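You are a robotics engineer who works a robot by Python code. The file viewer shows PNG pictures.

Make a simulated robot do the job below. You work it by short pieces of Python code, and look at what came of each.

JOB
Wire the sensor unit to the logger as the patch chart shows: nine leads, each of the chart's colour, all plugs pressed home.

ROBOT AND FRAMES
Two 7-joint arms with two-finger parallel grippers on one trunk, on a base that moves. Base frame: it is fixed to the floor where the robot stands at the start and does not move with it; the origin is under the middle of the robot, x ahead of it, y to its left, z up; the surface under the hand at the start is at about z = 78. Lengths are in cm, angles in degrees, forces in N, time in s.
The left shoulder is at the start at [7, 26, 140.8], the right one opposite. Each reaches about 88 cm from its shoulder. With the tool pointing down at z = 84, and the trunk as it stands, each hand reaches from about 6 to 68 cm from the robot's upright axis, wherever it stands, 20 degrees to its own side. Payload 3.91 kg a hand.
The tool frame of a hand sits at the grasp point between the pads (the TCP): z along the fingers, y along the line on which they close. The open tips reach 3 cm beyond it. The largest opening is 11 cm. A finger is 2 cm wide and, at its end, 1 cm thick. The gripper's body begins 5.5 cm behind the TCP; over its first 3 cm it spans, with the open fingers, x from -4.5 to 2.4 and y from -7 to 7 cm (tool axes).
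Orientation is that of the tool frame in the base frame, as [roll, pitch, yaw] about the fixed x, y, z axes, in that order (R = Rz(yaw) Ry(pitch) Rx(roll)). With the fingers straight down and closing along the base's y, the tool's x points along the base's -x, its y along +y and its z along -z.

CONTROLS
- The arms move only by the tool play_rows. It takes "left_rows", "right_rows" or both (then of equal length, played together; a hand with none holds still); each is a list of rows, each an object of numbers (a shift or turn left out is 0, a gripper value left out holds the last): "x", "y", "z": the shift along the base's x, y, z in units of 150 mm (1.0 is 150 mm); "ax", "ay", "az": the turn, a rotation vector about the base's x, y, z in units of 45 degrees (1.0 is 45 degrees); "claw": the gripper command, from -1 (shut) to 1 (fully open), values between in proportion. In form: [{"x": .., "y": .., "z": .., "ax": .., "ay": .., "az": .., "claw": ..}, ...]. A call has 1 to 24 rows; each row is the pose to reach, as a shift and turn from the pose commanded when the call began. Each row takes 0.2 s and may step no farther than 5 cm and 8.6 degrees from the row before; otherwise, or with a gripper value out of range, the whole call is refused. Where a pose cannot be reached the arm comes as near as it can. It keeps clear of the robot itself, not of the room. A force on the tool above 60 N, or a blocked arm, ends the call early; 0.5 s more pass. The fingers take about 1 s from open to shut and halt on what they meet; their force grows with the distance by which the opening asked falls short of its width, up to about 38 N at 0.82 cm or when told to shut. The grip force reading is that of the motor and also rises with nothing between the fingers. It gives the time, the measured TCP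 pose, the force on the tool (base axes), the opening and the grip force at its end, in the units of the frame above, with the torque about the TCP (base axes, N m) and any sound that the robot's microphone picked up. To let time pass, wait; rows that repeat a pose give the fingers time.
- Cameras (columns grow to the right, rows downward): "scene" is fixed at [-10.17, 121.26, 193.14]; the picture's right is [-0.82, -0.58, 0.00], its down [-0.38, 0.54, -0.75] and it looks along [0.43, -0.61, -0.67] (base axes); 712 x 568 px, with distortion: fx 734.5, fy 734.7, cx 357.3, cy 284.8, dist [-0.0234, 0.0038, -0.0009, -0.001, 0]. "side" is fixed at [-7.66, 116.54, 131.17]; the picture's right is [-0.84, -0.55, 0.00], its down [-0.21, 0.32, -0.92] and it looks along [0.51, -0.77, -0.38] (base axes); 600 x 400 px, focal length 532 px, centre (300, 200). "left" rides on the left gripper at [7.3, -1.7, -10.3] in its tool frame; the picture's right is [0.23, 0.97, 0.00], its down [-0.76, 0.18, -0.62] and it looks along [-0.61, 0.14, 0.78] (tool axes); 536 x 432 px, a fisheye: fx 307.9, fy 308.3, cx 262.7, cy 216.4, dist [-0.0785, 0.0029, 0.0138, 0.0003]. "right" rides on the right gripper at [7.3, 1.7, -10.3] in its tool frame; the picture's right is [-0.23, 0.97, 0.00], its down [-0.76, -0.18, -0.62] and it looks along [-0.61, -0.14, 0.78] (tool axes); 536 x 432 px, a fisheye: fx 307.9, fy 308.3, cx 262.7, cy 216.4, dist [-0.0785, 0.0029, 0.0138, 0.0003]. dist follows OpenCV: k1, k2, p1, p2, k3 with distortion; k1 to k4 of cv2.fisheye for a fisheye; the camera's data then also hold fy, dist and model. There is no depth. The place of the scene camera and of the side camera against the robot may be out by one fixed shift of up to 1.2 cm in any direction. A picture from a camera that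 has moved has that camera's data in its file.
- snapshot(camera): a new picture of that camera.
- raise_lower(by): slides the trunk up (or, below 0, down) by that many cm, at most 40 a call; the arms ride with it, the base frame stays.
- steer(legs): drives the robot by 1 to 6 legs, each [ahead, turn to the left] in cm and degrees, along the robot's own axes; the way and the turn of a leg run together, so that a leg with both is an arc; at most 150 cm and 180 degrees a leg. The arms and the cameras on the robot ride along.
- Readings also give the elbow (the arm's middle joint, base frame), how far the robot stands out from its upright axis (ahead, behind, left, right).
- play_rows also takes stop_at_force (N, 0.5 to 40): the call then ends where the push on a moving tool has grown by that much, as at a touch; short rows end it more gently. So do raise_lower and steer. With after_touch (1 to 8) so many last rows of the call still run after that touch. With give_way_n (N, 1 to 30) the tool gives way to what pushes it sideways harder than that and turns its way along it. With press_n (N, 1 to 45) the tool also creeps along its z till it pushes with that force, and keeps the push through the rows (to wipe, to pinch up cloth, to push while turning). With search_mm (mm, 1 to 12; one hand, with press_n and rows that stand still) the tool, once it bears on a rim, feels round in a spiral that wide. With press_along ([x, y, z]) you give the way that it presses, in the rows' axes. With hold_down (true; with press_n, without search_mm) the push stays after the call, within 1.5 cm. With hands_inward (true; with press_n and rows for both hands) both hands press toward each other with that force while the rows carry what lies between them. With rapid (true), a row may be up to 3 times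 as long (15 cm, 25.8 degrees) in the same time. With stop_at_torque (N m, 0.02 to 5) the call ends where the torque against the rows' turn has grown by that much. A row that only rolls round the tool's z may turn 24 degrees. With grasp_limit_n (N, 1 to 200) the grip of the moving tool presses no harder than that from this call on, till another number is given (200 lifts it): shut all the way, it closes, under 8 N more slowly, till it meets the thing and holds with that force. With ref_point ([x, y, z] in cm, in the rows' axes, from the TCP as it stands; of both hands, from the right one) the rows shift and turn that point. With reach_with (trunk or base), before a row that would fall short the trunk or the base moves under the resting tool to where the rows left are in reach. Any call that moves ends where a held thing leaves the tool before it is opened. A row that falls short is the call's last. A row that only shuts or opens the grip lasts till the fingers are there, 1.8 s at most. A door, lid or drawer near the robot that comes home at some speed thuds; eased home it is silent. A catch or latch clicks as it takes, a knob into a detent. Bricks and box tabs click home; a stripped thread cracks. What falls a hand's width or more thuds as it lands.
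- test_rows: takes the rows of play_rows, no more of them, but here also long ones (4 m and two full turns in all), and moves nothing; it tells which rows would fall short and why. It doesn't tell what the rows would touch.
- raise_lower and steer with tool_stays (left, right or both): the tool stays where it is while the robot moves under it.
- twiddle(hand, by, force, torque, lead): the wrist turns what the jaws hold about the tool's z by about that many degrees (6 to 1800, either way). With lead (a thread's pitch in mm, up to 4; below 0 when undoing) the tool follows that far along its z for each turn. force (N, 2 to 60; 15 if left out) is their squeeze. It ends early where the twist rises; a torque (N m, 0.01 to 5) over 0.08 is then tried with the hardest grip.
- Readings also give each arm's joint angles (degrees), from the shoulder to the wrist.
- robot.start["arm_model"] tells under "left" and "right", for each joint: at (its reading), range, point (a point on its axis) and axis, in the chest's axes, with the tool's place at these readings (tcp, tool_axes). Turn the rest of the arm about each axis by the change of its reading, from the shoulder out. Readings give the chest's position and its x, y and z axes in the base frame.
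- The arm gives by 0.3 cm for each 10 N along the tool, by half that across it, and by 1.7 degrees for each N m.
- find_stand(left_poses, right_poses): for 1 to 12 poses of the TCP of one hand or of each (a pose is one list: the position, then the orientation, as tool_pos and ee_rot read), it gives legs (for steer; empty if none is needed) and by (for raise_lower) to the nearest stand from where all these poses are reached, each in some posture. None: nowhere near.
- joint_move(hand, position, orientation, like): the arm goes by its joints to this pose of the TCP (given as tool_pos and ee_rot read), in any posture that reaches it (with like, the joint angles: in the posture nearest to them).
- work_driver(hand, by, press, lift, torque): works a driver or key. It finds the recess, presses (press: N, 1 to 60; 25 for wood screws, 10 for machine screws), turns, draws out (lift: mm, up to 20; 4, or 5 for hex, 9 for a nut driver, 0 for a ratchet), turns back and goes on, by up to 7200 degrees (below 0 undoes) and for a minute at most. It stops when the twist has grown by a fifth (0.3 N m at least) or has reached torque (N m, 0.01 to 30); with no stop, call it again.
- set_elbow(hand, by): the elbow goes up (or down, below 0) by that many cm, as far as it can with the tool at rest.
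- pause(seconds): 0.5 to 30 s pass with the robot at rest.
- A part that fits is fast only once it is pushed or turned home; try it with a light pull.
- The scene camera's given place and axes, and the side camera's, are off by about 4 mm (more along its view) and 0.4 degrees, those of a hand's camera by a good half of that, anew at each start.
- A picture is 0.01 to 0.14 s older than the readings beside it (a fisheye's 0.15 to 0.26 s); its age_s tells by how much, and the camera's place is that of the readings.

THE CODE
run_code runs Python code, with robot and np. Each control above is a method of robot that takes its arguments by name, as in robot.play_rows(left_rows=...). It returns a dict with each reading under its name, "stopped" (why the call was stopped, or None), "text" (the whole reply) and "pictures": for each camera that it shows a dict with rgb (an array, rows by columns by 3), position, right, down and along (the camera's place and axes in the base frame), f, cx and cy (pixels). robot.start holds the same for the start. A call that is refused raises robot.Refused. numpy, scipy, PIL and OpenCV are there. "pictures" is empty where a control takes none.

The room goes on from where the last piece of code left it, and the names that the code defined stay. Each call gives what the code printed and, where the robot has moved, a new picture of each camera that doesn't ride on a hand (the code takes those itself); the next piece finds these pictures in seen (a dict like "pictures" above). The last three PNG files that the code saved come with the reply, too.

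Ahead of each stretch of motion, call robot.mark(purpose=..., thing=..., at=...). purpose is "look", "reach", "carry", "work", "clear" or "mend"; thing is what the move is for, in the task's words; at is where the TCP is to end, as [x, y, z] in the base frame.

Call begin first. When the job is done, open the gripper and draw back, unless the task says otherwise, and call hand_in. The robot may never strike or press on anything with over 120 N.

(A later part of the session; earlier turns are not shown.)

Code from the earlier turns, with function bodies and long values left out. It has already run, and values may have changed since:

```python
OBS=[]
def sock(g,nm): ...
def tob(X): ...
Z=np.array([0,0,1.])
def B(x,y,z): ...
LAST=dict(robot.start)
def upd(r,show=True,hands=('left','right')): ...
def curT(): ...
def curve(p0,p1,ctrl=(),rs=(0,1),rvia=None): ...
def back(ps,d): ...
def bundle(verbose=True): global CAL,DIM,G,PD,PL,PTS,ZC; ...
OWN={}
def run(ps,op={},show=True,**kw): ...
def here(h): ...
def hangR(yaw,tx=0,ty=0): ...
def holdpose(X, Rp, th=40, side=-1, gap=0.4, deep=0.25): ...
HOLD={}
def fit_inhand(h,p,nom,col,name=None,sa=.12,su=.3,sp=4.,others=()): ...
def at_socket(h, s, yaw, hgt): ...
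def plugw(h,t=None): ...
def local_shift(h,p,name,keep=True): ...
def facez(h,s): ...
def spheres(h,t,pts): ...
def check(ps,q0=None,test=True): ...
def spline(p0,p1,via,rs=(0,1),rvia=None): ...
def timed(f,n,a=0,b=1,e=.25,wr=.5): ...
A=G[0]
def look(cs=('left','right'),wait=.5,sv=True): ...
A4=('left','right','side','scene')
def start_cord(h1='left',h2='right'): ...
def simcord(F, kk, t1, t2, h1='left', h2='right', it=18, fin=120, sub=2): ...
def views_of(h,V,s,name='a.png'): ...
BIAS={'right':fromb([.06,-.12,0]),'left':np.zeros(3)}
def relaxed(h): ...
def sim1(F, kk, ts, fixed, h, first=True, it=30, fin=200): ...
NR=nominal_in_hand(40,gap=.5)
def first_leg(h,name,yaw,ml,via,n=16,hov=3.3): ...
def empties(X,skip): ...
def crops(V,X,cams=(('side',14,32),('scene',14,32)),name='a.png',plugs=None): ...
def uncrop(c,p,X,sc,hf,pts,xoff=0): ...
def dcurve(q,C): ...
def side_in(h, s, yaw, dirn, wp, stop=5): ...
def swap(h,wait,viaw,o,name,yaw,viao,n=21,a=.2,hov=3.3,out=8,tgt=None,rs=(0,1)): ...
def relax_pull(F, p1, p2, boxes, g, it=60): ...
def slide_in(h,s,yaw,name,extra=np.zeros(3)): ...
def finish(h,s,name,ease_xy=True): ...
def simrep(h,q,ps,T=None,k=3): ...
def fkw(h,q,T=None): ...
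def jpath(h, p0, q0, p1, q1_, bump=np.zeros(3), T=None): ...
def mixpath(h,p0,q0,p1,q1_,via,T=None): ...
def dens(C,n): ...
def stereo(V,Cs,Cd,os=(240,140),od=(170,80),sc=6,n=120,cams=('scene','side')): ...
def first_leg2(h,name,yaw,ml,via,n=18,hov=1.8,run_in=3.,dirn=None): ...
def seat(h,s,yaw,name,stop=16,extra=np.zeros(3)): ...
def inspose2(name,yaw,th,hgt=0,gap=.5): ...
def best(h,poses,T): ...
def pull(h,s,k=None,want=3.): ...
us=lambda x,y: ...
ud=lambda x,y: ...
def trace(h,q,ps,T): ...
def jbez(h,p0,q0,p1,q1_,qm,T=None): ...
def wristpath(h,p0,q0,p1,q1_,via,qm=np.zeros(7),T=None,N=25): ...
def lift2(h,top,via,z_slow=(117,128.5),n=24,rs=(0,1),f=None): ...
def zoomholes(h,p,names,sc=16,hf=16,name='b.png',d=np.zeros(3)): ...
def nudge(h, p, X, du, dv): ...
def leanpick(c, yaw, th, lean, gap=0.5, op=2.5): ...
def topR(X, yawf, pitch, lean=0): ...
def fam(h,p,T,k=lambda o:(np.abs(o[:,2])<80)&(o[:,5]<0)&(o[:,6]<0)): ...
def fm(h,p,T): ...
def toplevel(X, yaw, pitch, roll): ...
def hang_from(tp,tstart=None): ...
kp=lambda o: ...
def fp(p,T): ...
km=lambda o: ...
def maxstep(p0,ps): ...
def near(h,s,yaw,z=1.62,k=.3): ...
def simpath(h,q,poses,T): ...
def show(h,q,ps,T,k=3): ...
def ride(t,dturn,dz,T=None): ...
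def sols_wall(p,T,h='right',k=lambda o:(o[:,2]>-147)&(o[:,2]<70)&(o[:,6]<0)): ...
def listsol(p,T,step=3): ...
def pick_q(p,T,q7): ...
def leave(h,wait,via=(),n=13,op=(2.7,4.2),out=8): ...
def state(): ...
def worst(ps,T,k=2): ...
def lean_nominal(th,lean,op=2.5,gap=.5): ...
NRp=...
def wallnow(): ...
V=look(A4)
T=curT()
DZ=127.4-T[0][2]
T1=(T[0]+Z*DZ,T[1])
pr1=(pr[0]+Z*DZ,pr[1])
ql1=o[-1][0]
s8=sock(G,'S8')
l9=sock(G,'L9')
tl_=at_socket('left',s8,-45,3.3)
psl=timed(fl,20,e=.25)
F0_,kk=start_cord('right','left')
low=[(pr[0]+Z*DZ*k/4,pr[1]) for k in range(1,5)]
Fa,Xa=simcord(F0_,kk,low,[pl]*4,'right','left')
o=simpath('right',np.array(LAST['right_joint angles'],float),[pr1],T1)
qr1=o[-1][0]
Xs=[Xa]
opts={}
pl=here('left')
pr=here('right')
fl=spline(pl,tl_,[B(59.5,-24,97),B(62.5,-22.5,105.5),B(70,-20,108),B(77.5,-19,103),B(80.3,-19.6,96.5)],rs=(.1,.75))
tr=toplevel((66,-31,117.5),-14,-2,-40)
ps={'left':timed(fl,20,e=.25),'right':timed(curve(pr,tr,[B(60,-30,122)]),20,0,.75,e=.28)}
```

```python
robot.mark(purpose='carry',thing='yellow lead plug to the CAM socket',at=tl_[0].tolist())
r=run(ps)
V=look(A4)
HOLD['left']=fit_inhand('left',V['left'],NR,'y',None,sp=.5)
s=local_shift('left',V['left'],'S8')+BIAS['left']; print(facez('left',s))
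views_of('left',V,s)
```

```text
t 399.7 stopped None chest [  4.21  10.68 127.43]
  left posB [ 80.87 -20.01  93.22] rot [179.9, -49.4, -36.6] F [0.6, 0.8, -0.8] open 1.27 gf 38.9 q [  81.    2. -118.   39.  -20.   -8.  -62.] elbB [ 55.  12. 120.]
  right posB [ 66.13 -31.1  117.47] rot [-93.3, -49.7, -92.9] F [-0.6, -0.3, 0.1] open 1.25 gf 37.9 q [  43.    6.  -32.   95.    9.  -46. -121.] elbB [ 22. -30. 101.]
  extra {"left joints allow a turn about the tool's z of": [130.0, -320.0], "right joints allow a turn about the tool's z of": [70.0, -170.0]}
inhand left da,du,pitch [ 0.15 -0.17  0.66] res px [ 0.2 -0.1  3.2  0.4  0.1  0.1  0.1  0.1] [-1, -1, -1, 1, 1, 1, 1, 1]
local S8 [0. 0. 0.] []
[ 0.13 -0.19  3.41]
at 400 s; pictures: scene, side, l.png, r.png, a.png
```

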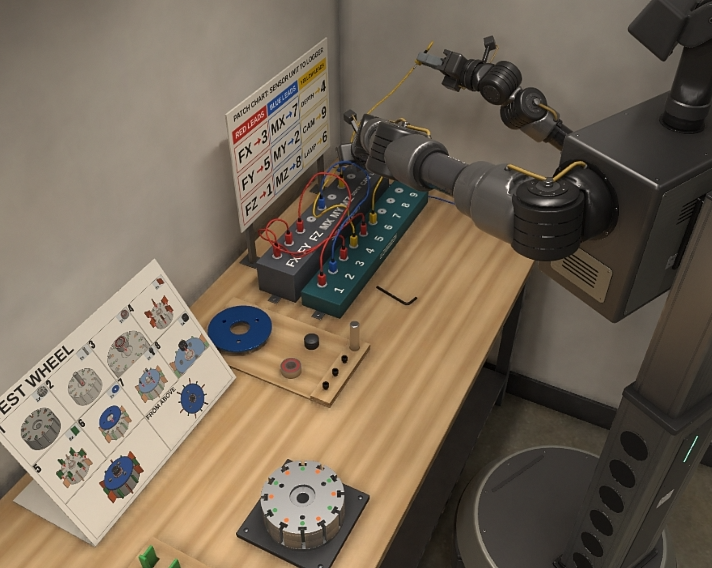

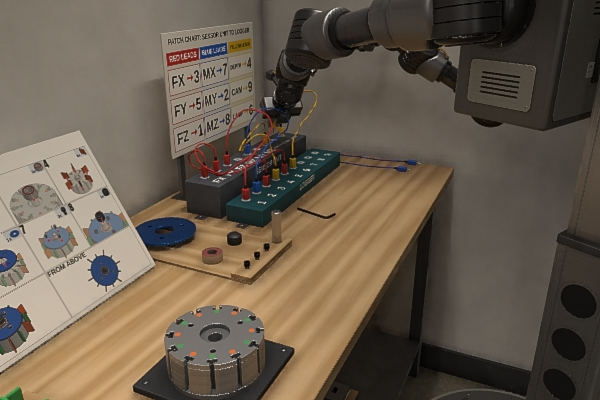

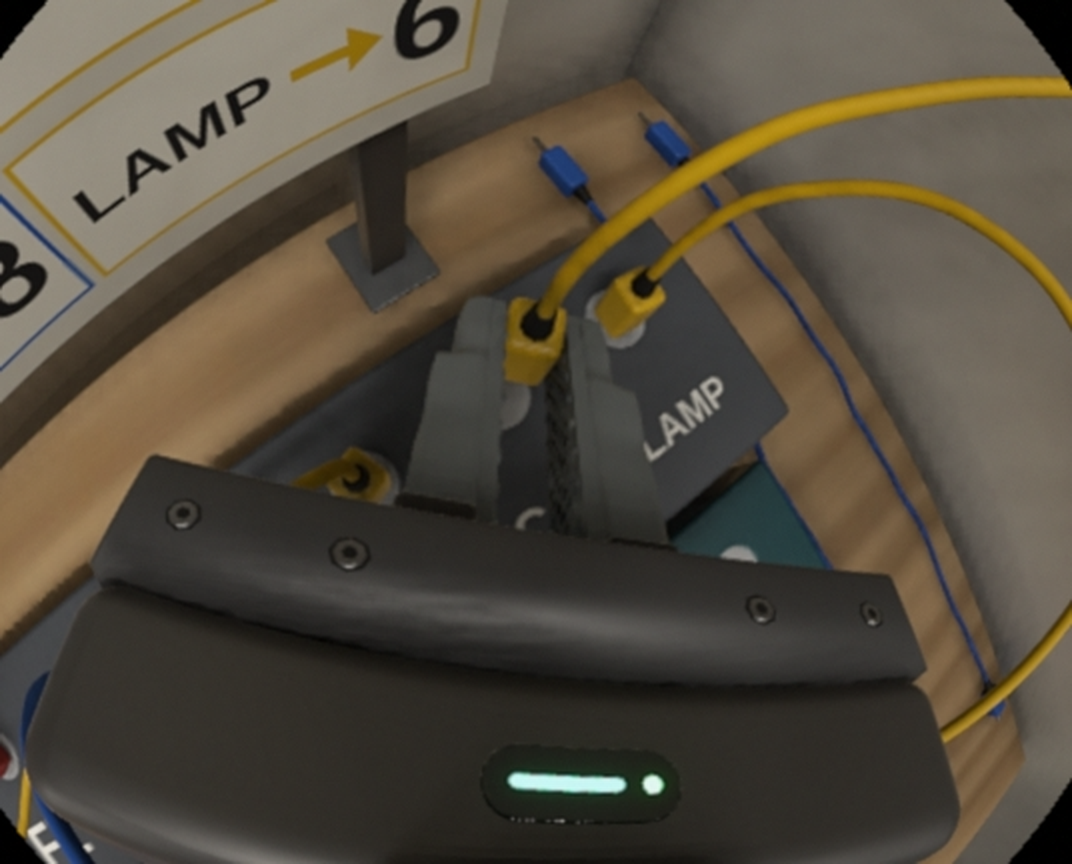

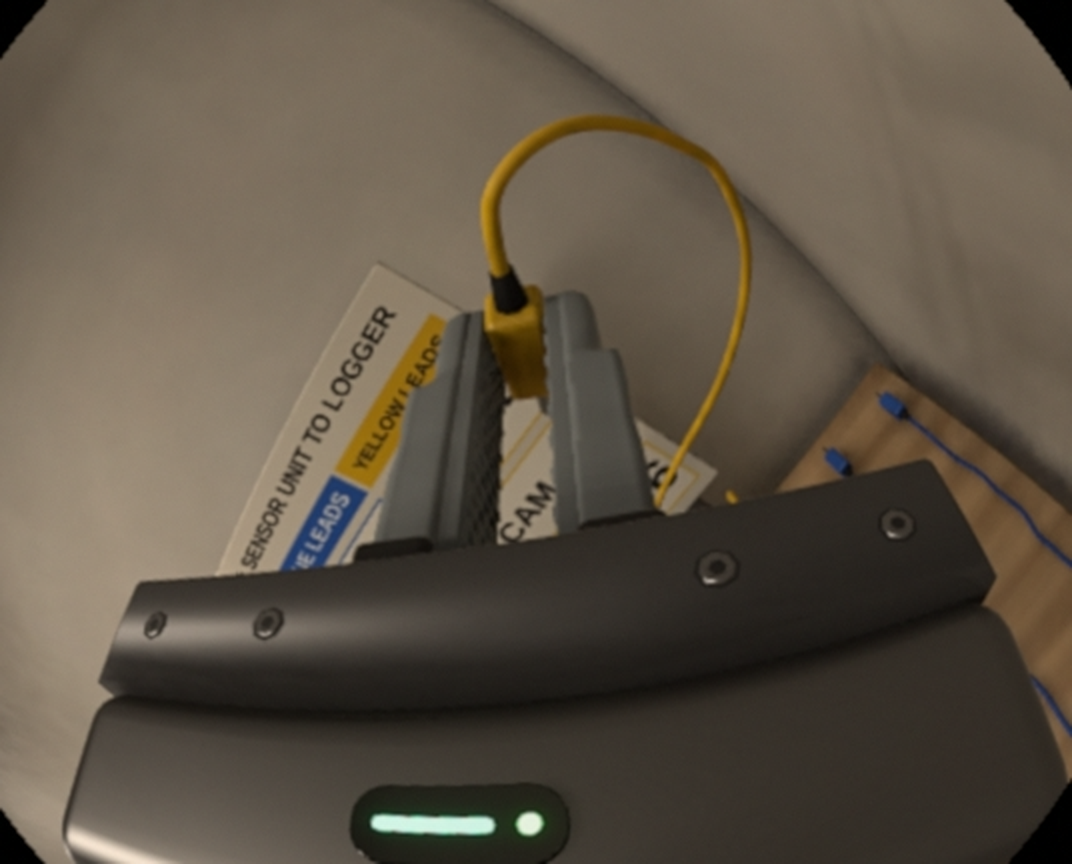

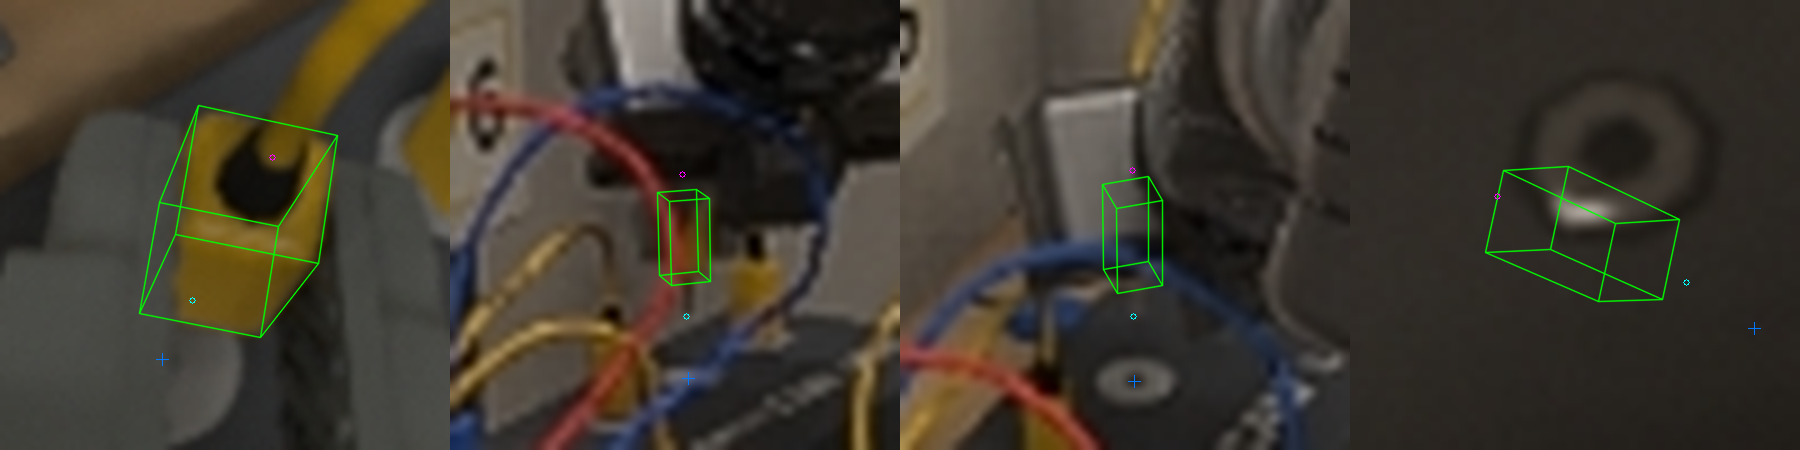

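```python
zoomholes('left',V['left'],['S7','S8','S9','L9'],sc=10,hf=24)
```

```text
at 400 s; pictures: b.png
```

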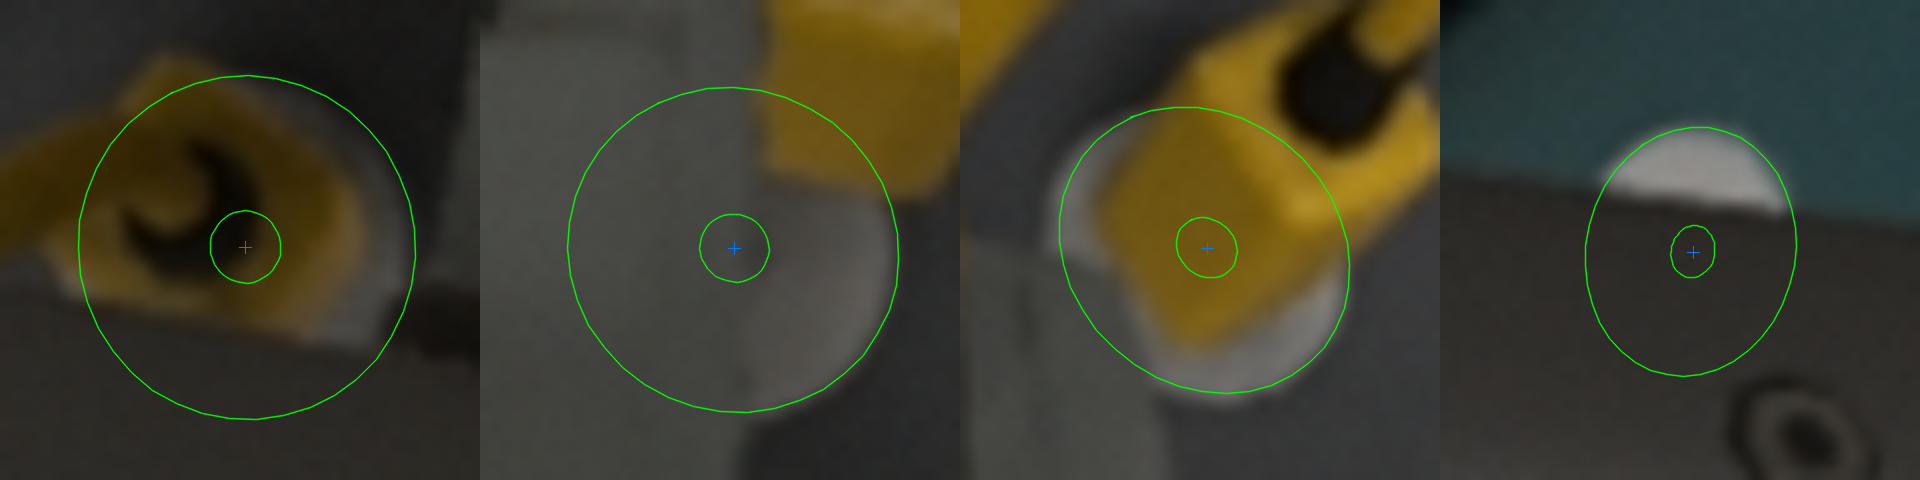

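```python
s=nudge('left',V['left'],sock(G,'S8'),-.9,.3)+BIAS['left']; print(tob(s),tob(sock(G,'S8')))
robot.mark(purpose='work',thing='yellow lead plug into the CAM socket',at=at_socket('left',s,-45,0)[0].tolist())
near('left',s,-45)
ok=seat('left',s,-45,'S8',stop=14); print(ok)
V=look(A4,wait=0); views_of('left',V,s)
```

```text
[ 82.33 -21.25  86.54] [ 82.32 -21.31  86.54]
near [-0.09 -0.18  1.48]
seat: face [ 0.09  0.04 -0.14] F [-1.4, 0.1, 2.1] heard snap | stopped in row 7 (left hand): the force on the tool changed by as much as was asked; the commanded pose now lies on the row's line, as far along as the tool got
pull: face [ 0.1   0.05 -0.14] F [-0.24, -2.86, -2.4] [-0.6, -3.3, -2.7] heard None
held
True
at 404 s; pictures: scene, side, l.png, r.png, a.png
```

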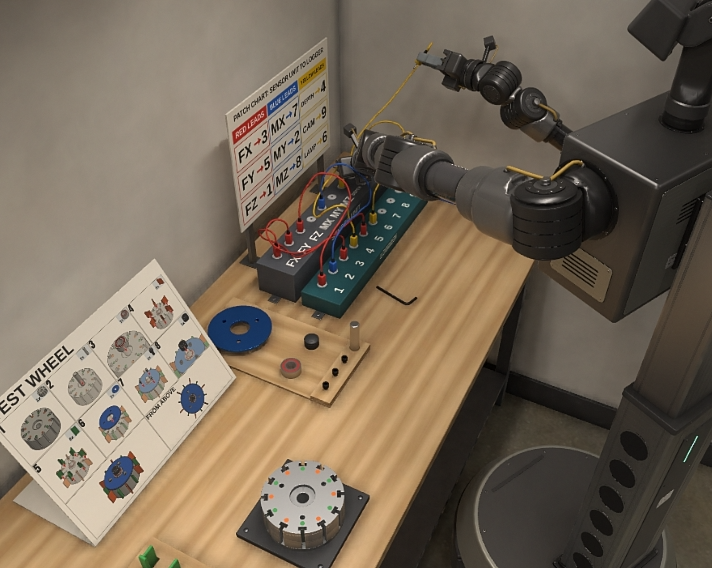

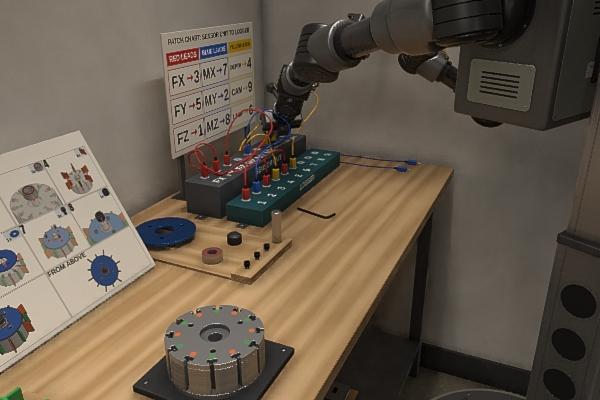

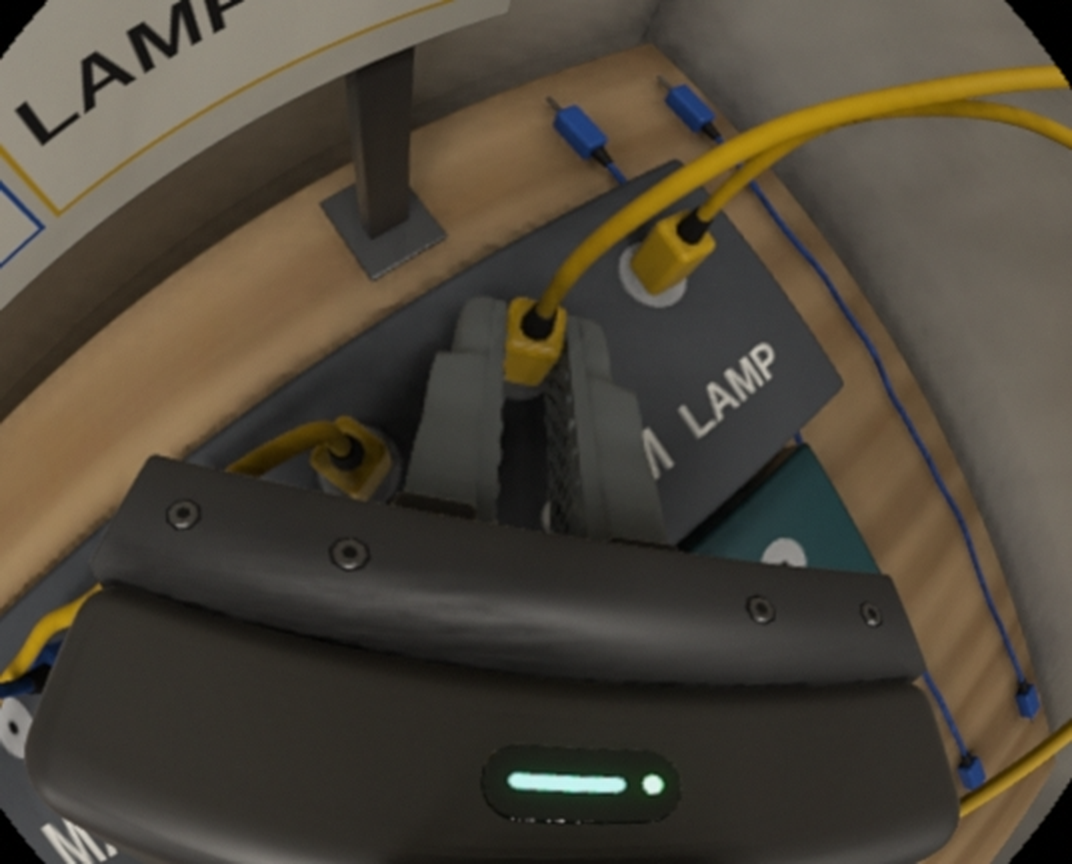

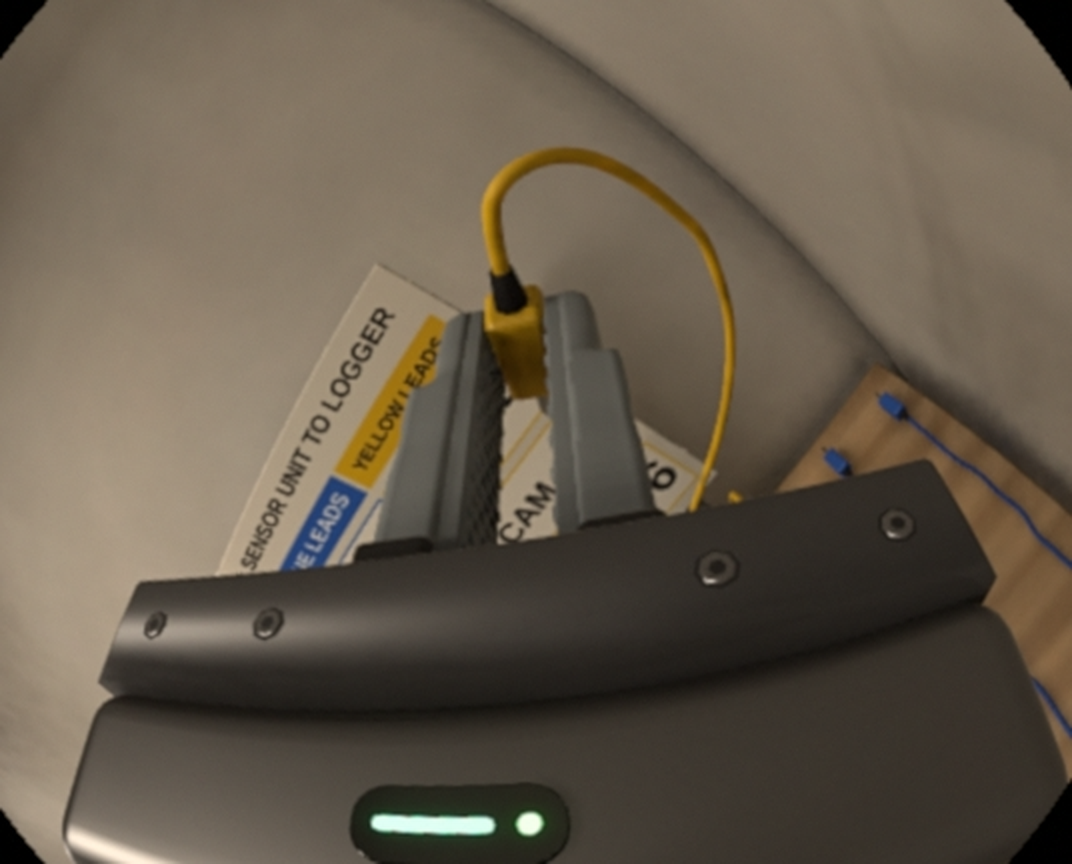

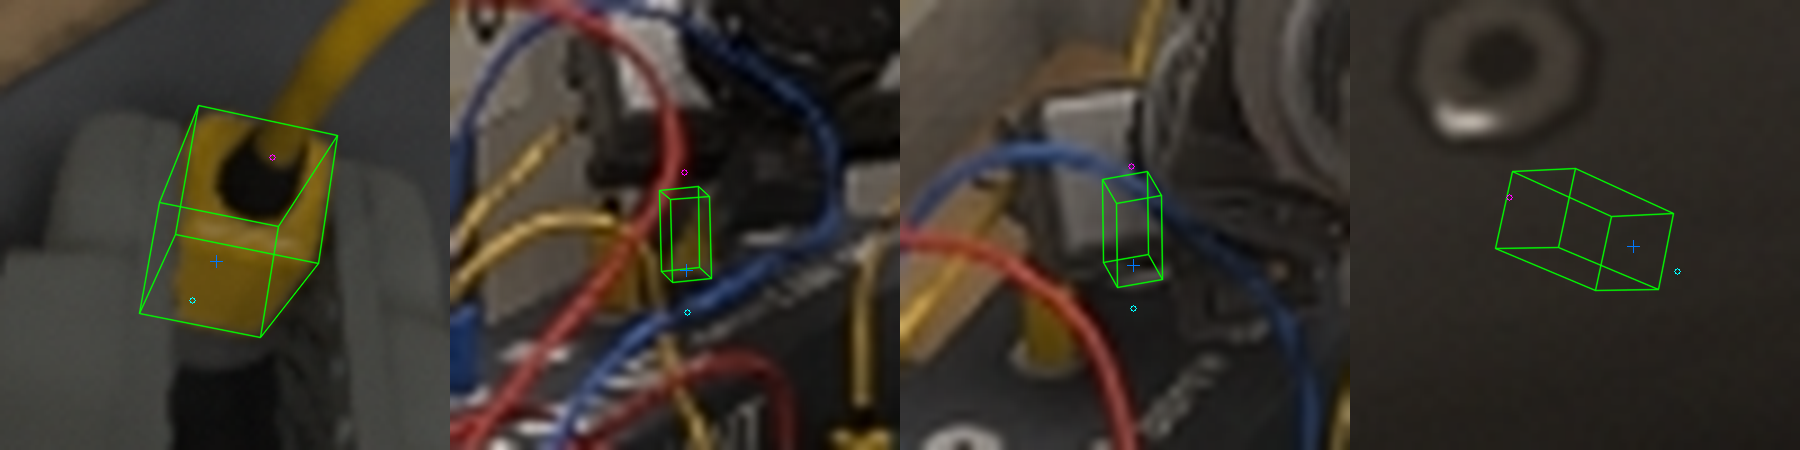

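```python
WL=holdpose(B(59.5,-4,103),hangR(A-50),gap=.5)
p0=relaxed('left')
f=spline(p0,WL,[back(p0,2.5)[0]+Z*.3,back(p0,5.5)[0]+Z*2.5,B(73.5,-13.5,103),B(66,-7.5,106)],rs=(.25,1))
n=20
ph=[p0,p0,p0]+timed(f,n,0,.8,e=.25)
t9=at_socket('right',sock(G,'L9'),0,3.3)
po=timed(spline(here('right'),t9,[B(62,-30.5,107),B(60.3,-29,96),B(63,-27.2,89.6)],rs=(0,.8)),n+3,.22,e=.22)
ps={'left':ph,'right':po}; ops={'left':[None]+[2.6]*7+list(np.linspace(2.6,4.2,n-5))}
print(check(ps)); q=show('right',LAST['right_joint angles'],po,curT(),3); q=show('left',LAST['left_joint angles'],ph,curT(),3)
Fb,Xb=simcord(opts['b'][2],kk,[opts['b'][0],here('right')],[tl_,here('left')],'right','left',it=20)
Fc,Xc=sim1(Fb,kk,po[4::2],plugw('left'),'right',True,it=12,fin=100); print(tob(Xc)[::3].round(0).tolist())
```

```text
sim left 23 q [ 101.   32. -115.  128.  -46.  -50.  -30.] err 0.0 marg 16 elb [ 60.  31. 133.] wall 24 chart 8 low 95
sim right 23 q [  38.    8.  -50.   60.    3.  -12. -145.] err 0.0 marg 27 elb [ 19. -30.  99.] wall 5 chart 20 low 87
arm gap 10.9 at row 10
test: every row is in reach steps True
True
  1 [ 66. -31. 117.] [  43    6  -32   95    9  -46 -121] e0.0 m28 elb [ 22. -30. 101.] j5 [ 42. -27. 113.] wall 8.9
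  4 [ 66. -31. 117.] [  43    6  -32   95    9  -46 -121] e0.0 m28 elb [ 22. -30. 101.] j5 [ 42. -27. 113.] wall 8.9
  7 [ 65. -31. 115.] [  40    8  -33   96    8  -44 -121] e0.0 m30 elb [ 20. -31. 100.] j5 [ 40. -27. 111.] wall 8.9
  10 [ 62. -31. 108.] [  35   14  -36   98    4  -39 -125] e0.0 m37 elb [ 15. -33.  98.] j5 [ 37. -29. 106.] wall 6.8
  13 [ 61. -30. 102.] [  32   19  -40   97    1  -33 -131] e0.0 m41 elb [ 12. -35.  98.] j5 [ 35. -30. 103.] wall 5.1
  16 [ 60. -29.  95.] [  31   20  -46   90    1  -27 -139] e0.0 m32 elb [ 11. -35.  97.] j5 [ 34. -30.  98.] wall 5.0
  19 [ 65. -27.  89.] [  34   13  -50   71    3  -17 -145] e0.0 m26 elb [ 16. -31.  98.] j5 [ 39. -28.  94.] wall 8.4
  22 [ 68. -27.  88.] [  38    8  -50   60    3  -12 -145] e0.0 m26 elb [ 19. -30.  99.] j5 [ 42. -27.  94.] wall 10.3
  1 [ 81. -20.  90.] [  76    0 -119   31  -17   -5  -64] e0.0 m23 elb [ 53.  11. 117.] j5 [ 67.  -5. 107.] wall 23.6
  4 [ 80. -19.  91.] [  78    3 -118   39  -18   -9  -63] e0.0 m26 elb [ 55.  13. 118.] j5 [ 67.  -4. 108.] wall 24.2
  7 [ 77. -16.  97.] [  88   14 -115   67  -25  -21  -58] e0.0 m31 elb [ 58.  19. 125.] j5 [ 66.  -1. 115.] wall 27.0
  10 [ 72. -13. 104.] [  96   22 -113   89  -33  -29  -51] e0.0 m34 elb [ 60.  24. 130.] j5 [ 62.   2. 122.] wall 30.6
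  13 [ 66.  -7. 106.] [ 100   30 -112  110  -40  -38  -42] e0.0 m33 elb [ 60.  29. 132.] j5 [ 57.   7. 125.] wall 35.9
  16 [ 59.  -3. 105.] [ 101   32 -114  126  -45  -49  -32] e0.0 m17 elb [ 60.  31. 133.] j5 [ 52.  11. 124.] wall 40.2
  19 [ 58.  -2. 105.] [ 101   32 -115  128  -46  -50  -30] e0.0 m15 elb [ 60.  31. 133.] j5 [ 51.  11. 124.] wall 40.7
  22 [ 58.  -2. 105.] [ 101   32 -115  128  -46  -50  -30] e0.0 m15 elb [ 60.  31. 133.] j5 [ 51.  11. 124.] wall 40.7
[[71.0, -27.0, 91.0], [70.0, -28.0, 95.0], [70.0, -31.0, 98.0], [72.0, -35.0, 100.0], [76.0, -36.0, 100.0], [80.0, -35.0, 99.0], [82.0, -31.0, 98.0], [83.0, -26.0, 97.0], [83.0, -22.0, 94.0]]
at 404 s; pictures: scene, side
```

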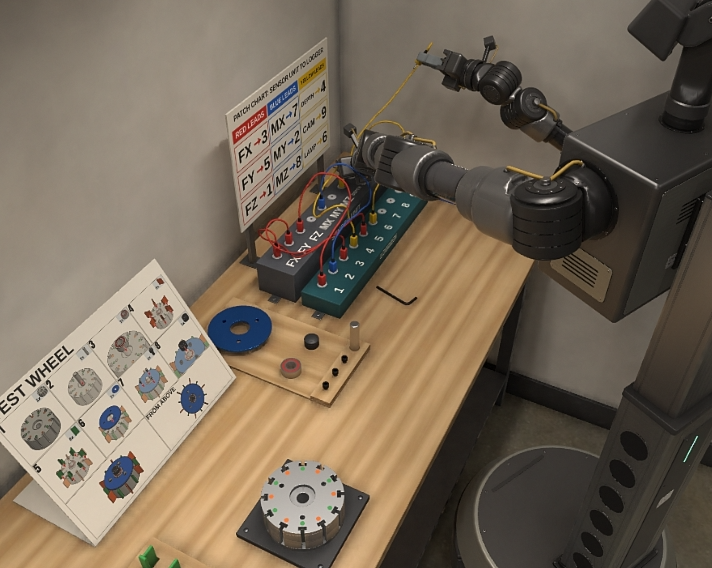

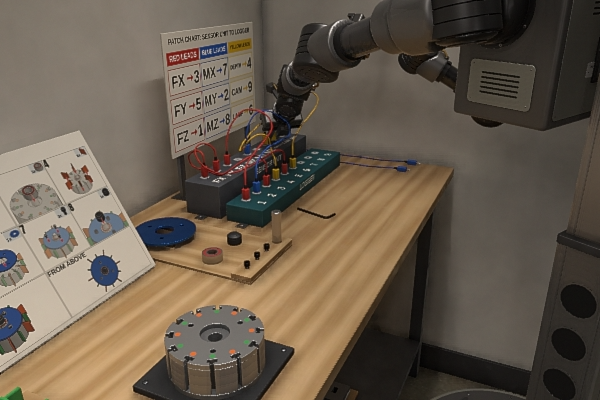

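```python
Y9=-4; t9=at_socket('right',sock(G,'L9'),Y9,3.3)
po=timed(spline(here('right'),t9,[B(62,-29.5,107),B(60.3,-27.3,96),B(63,-26.2,89.6)],rs=(.1,.9)),n+3,.22,e=.22)
ps={'left':ph,'right':po}
if check(ps):
    robot.mark(purpose='carry',thing='yellow lead plug to logger socket 9',at=t9[0].tolist())
    r=run(ps,ops)
    V=look(A4)
    HOLD['right']=fit_inhand('right',V['right'],NRp,'y',None,sp=.5)
    s=local_shift('right',V['right'],'L9')+BIAS['right']; print(facez('right',s))
    views_of('right',V,s)
```

```text
sim left 23 q [ 101.   32. -115.  128.  -46.  -50.  -30.] err 0.0 marg 16 elb [ 60.  31. 133.] wall 24 chart 8 low 95
sim right 23 q [  38.    7.  -52.   61.    8.  -15. -145.] err 0.0 marg 26 elb [ 19. -29.  99.] wall 7 chart 20 low 87
arm gap 10.0 at row 10
test: every row is in reach steps True
t 409.4 stopped None chest [  4.26  10.85 127.69]
  left posB [ 58.18  -2.51 104.82] rot [-179.5, -49.9, -41.8] F [-0.3, 0.2, -0.9] open 4.27 gf 0.0 q [ 101.   31. -115.  128.  -47.  -51.  -29.] elbB [ 60.  30. 133.]
  right posB [ 67.85 -26.47  88.06] rot [179.6, -75.1, 5.0] F [-0.7, 0.1, -0.1] open 1.25 gf 37.9 q [  38.    7.  -53.   61.    9.  -15. -145.] elbB [ 19. -29.  99.]
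  extra {"left joints allow a turn about the tool's z of": [140.0, -200.0], "right joints allow a turn about the tool's z of": [110.0, -110.0]}
inhand right da,du,pitch [ 0.22 -0.05  0.13] res px [-0.1 -0.2  0.3  0.6  0.2  0.2  0.1 -0.1] [-1, -1, -1, -1, 1, 1, 1, 1]
local L9 [ 0.07  0.24 -0.04] [('L7', [-1.4, 0.4]), ('L9', [0.3, -0.1]), ('S6', [-0.7, 0.8])]
[-0.2  -0.3   3.15]
at 410 s; pictures: scene, side, l.png, r.png, a.png
```

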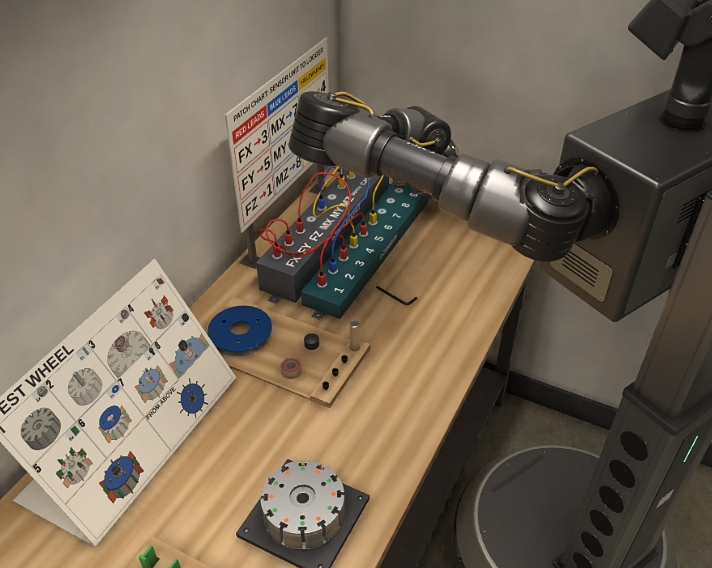

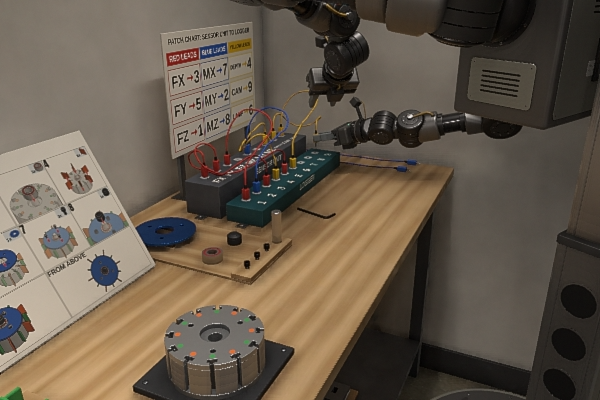

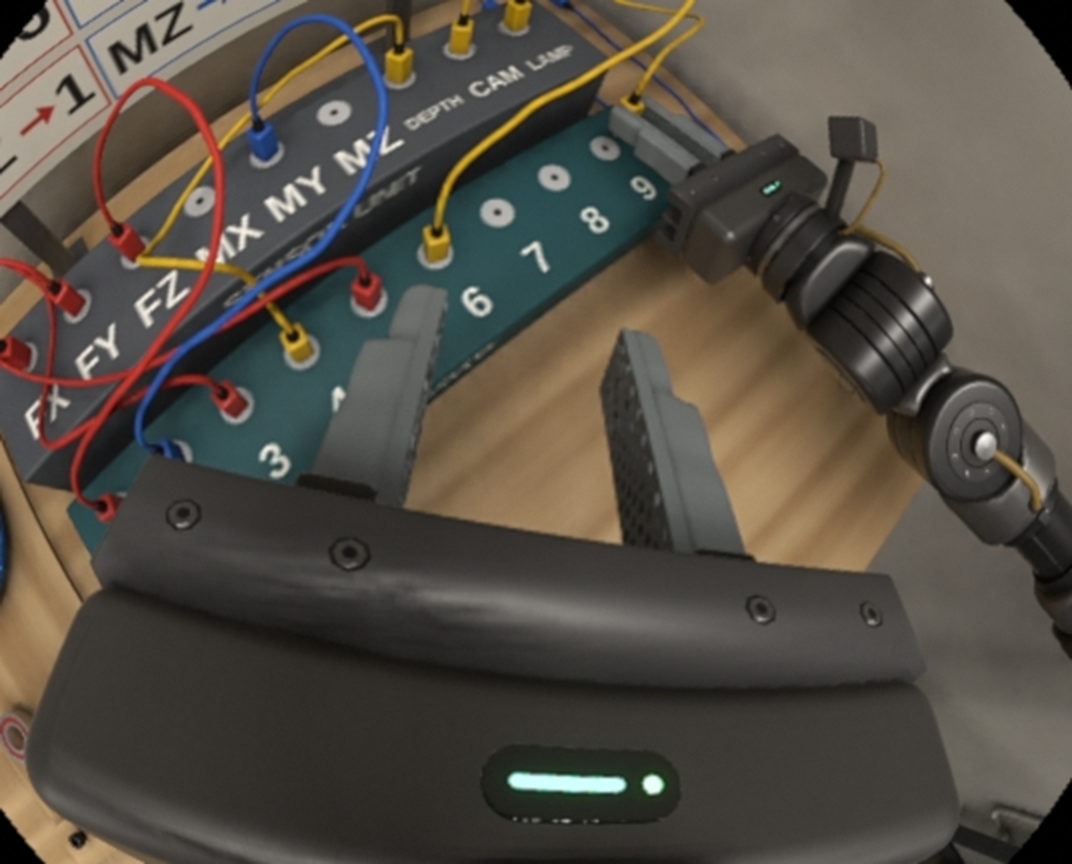

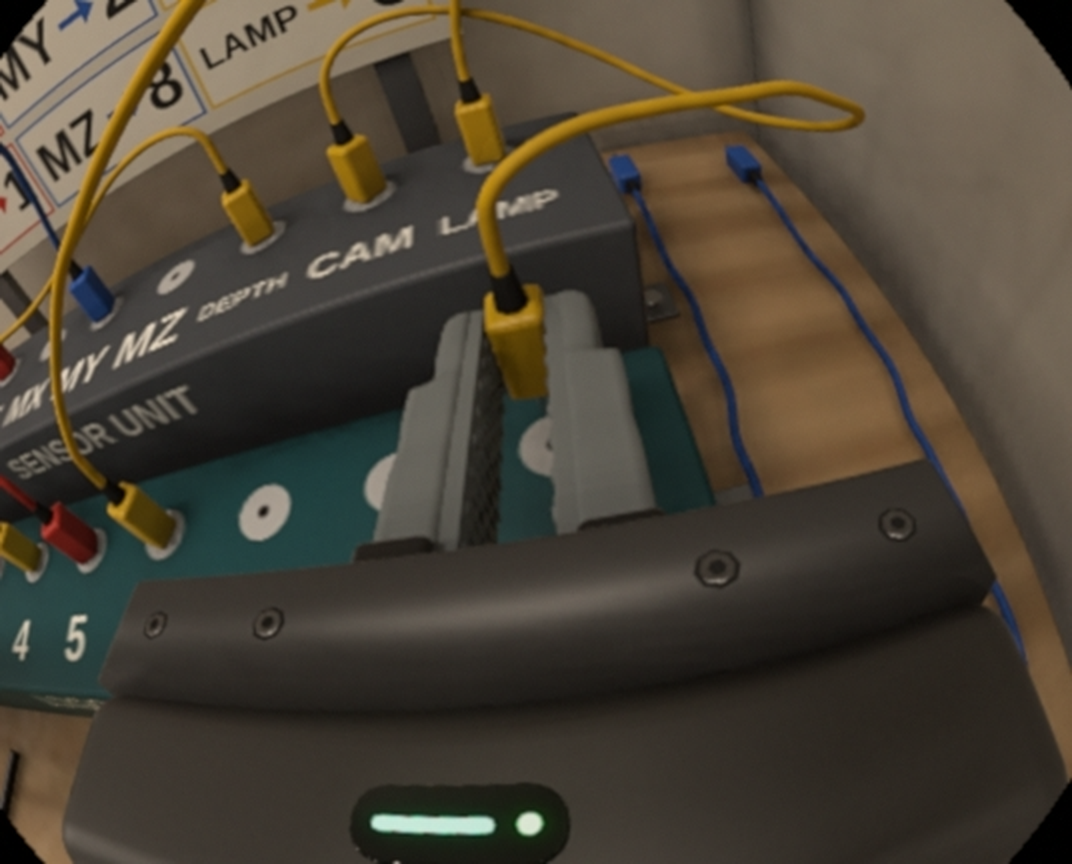

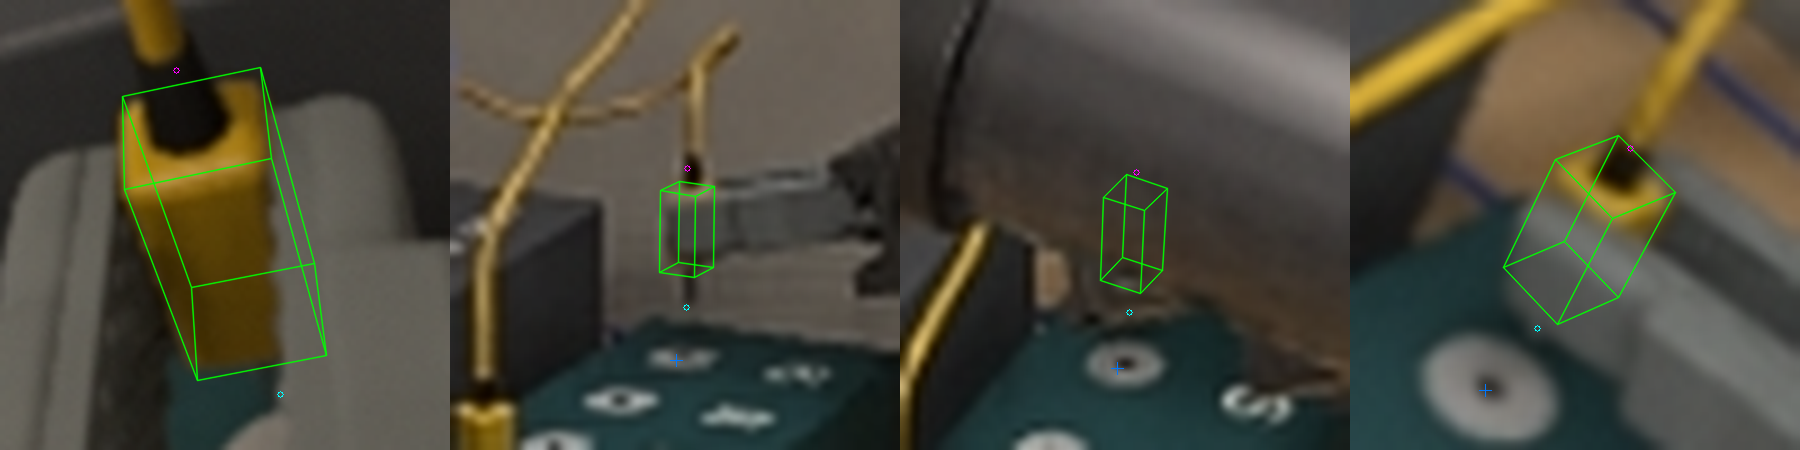

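```python
OBS[:]=[o for o in OBS if not (o[1] is V['right'] and o[2]=='L9')]
zoomholes('right',V['right'],['L7','L8','L9','S6'],sc=10,hf=24)
zoomholes('left',V['left'],['L7','L8','L9'],sc=16,hf=16,name='c.png')
```

```text
at 410 s; pictures: b.png, c.png
```

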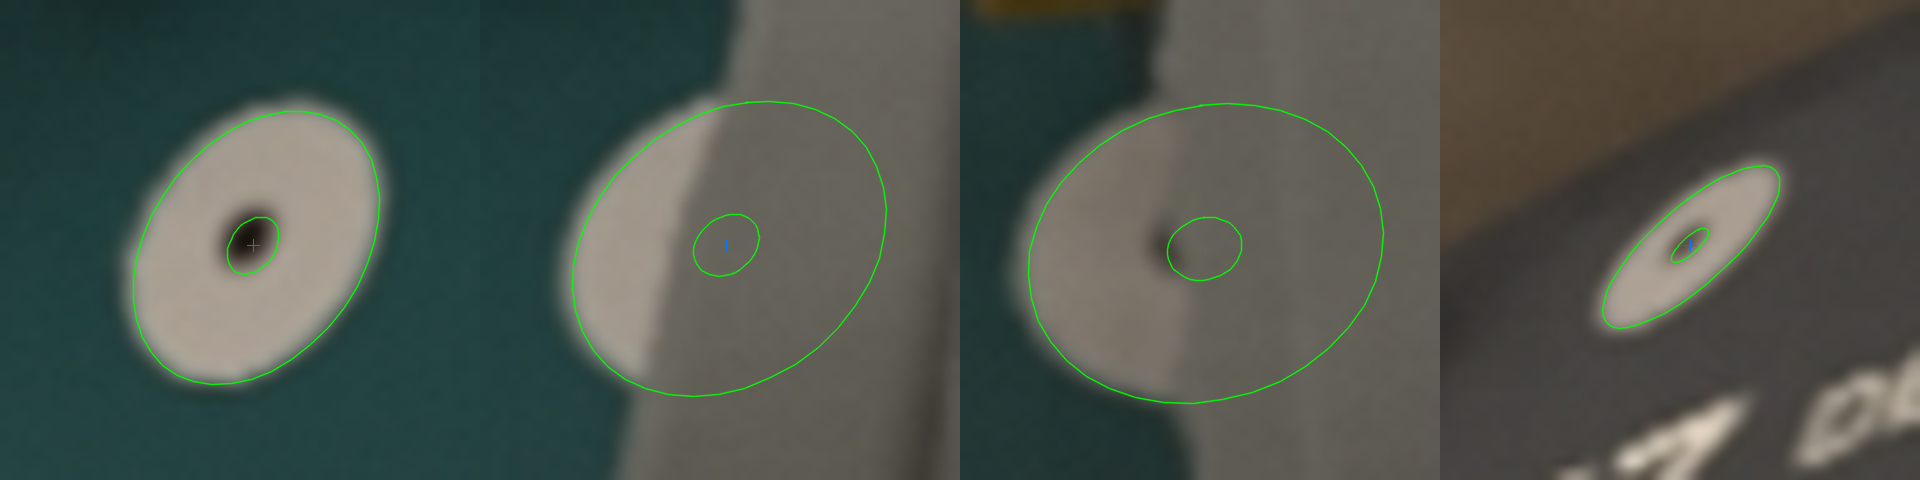

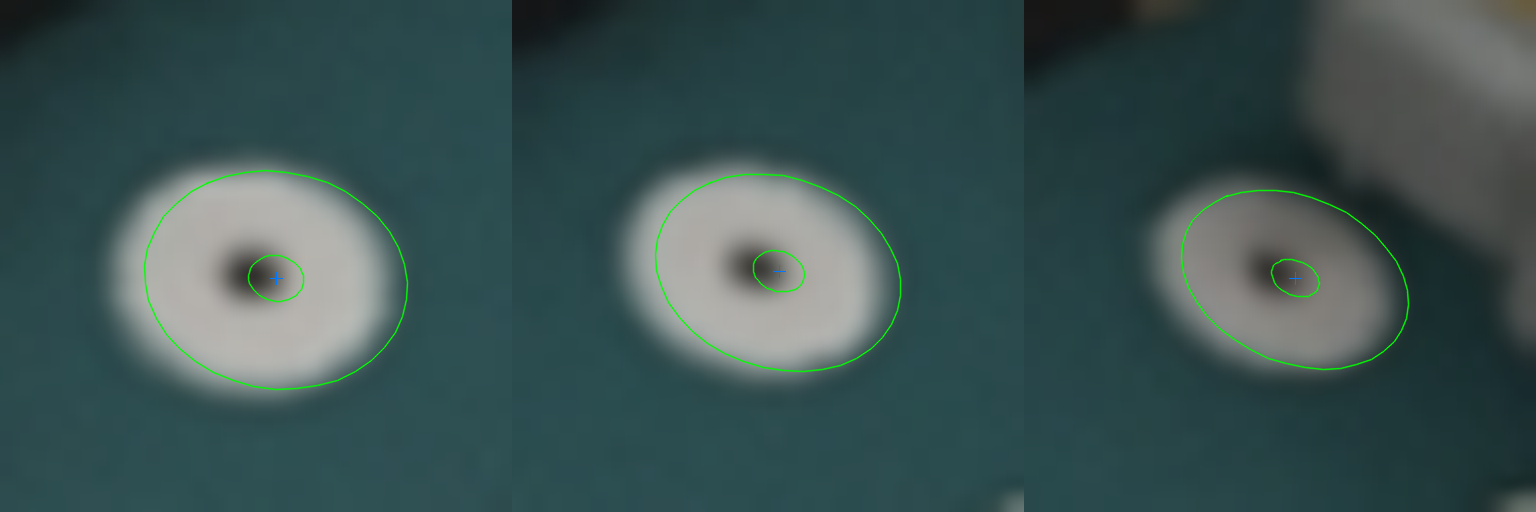

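```python
s=nudge('right',V['right'],sock(G,'L9'),-.9,-.3)+BIAS['right']; print(tob(s),tob(sock(G,'L9')))
robot.mark(purpose='work',thing='yellow lead plug into logger socket 9',at=at_socket('right',s,Y9,0)[0].tolist())
near('right',s,Y9)
ok=seat('right',s,Y9,'L9',stop=14); print(ok)
V=look(A4,wait=0); views_of('right',V,s)
```

```text
[ 70.9  -26.47  82.53] [ 70.79 -26.52  82.53]
near [-0.02 -0.01  1.45]
seat: face [-0.03  0.1  -0.17] F [2.0, -1.0, 9.1] heard snap | None
pull: face [-0.01  0.11 -0.17] F [1.34, -1.51, 0.97] [1.9, -1.9, 0.1] heard None
CHECK PULL
False
at 414 s; pictures: scene, side, l.png, r.png, a.png
```

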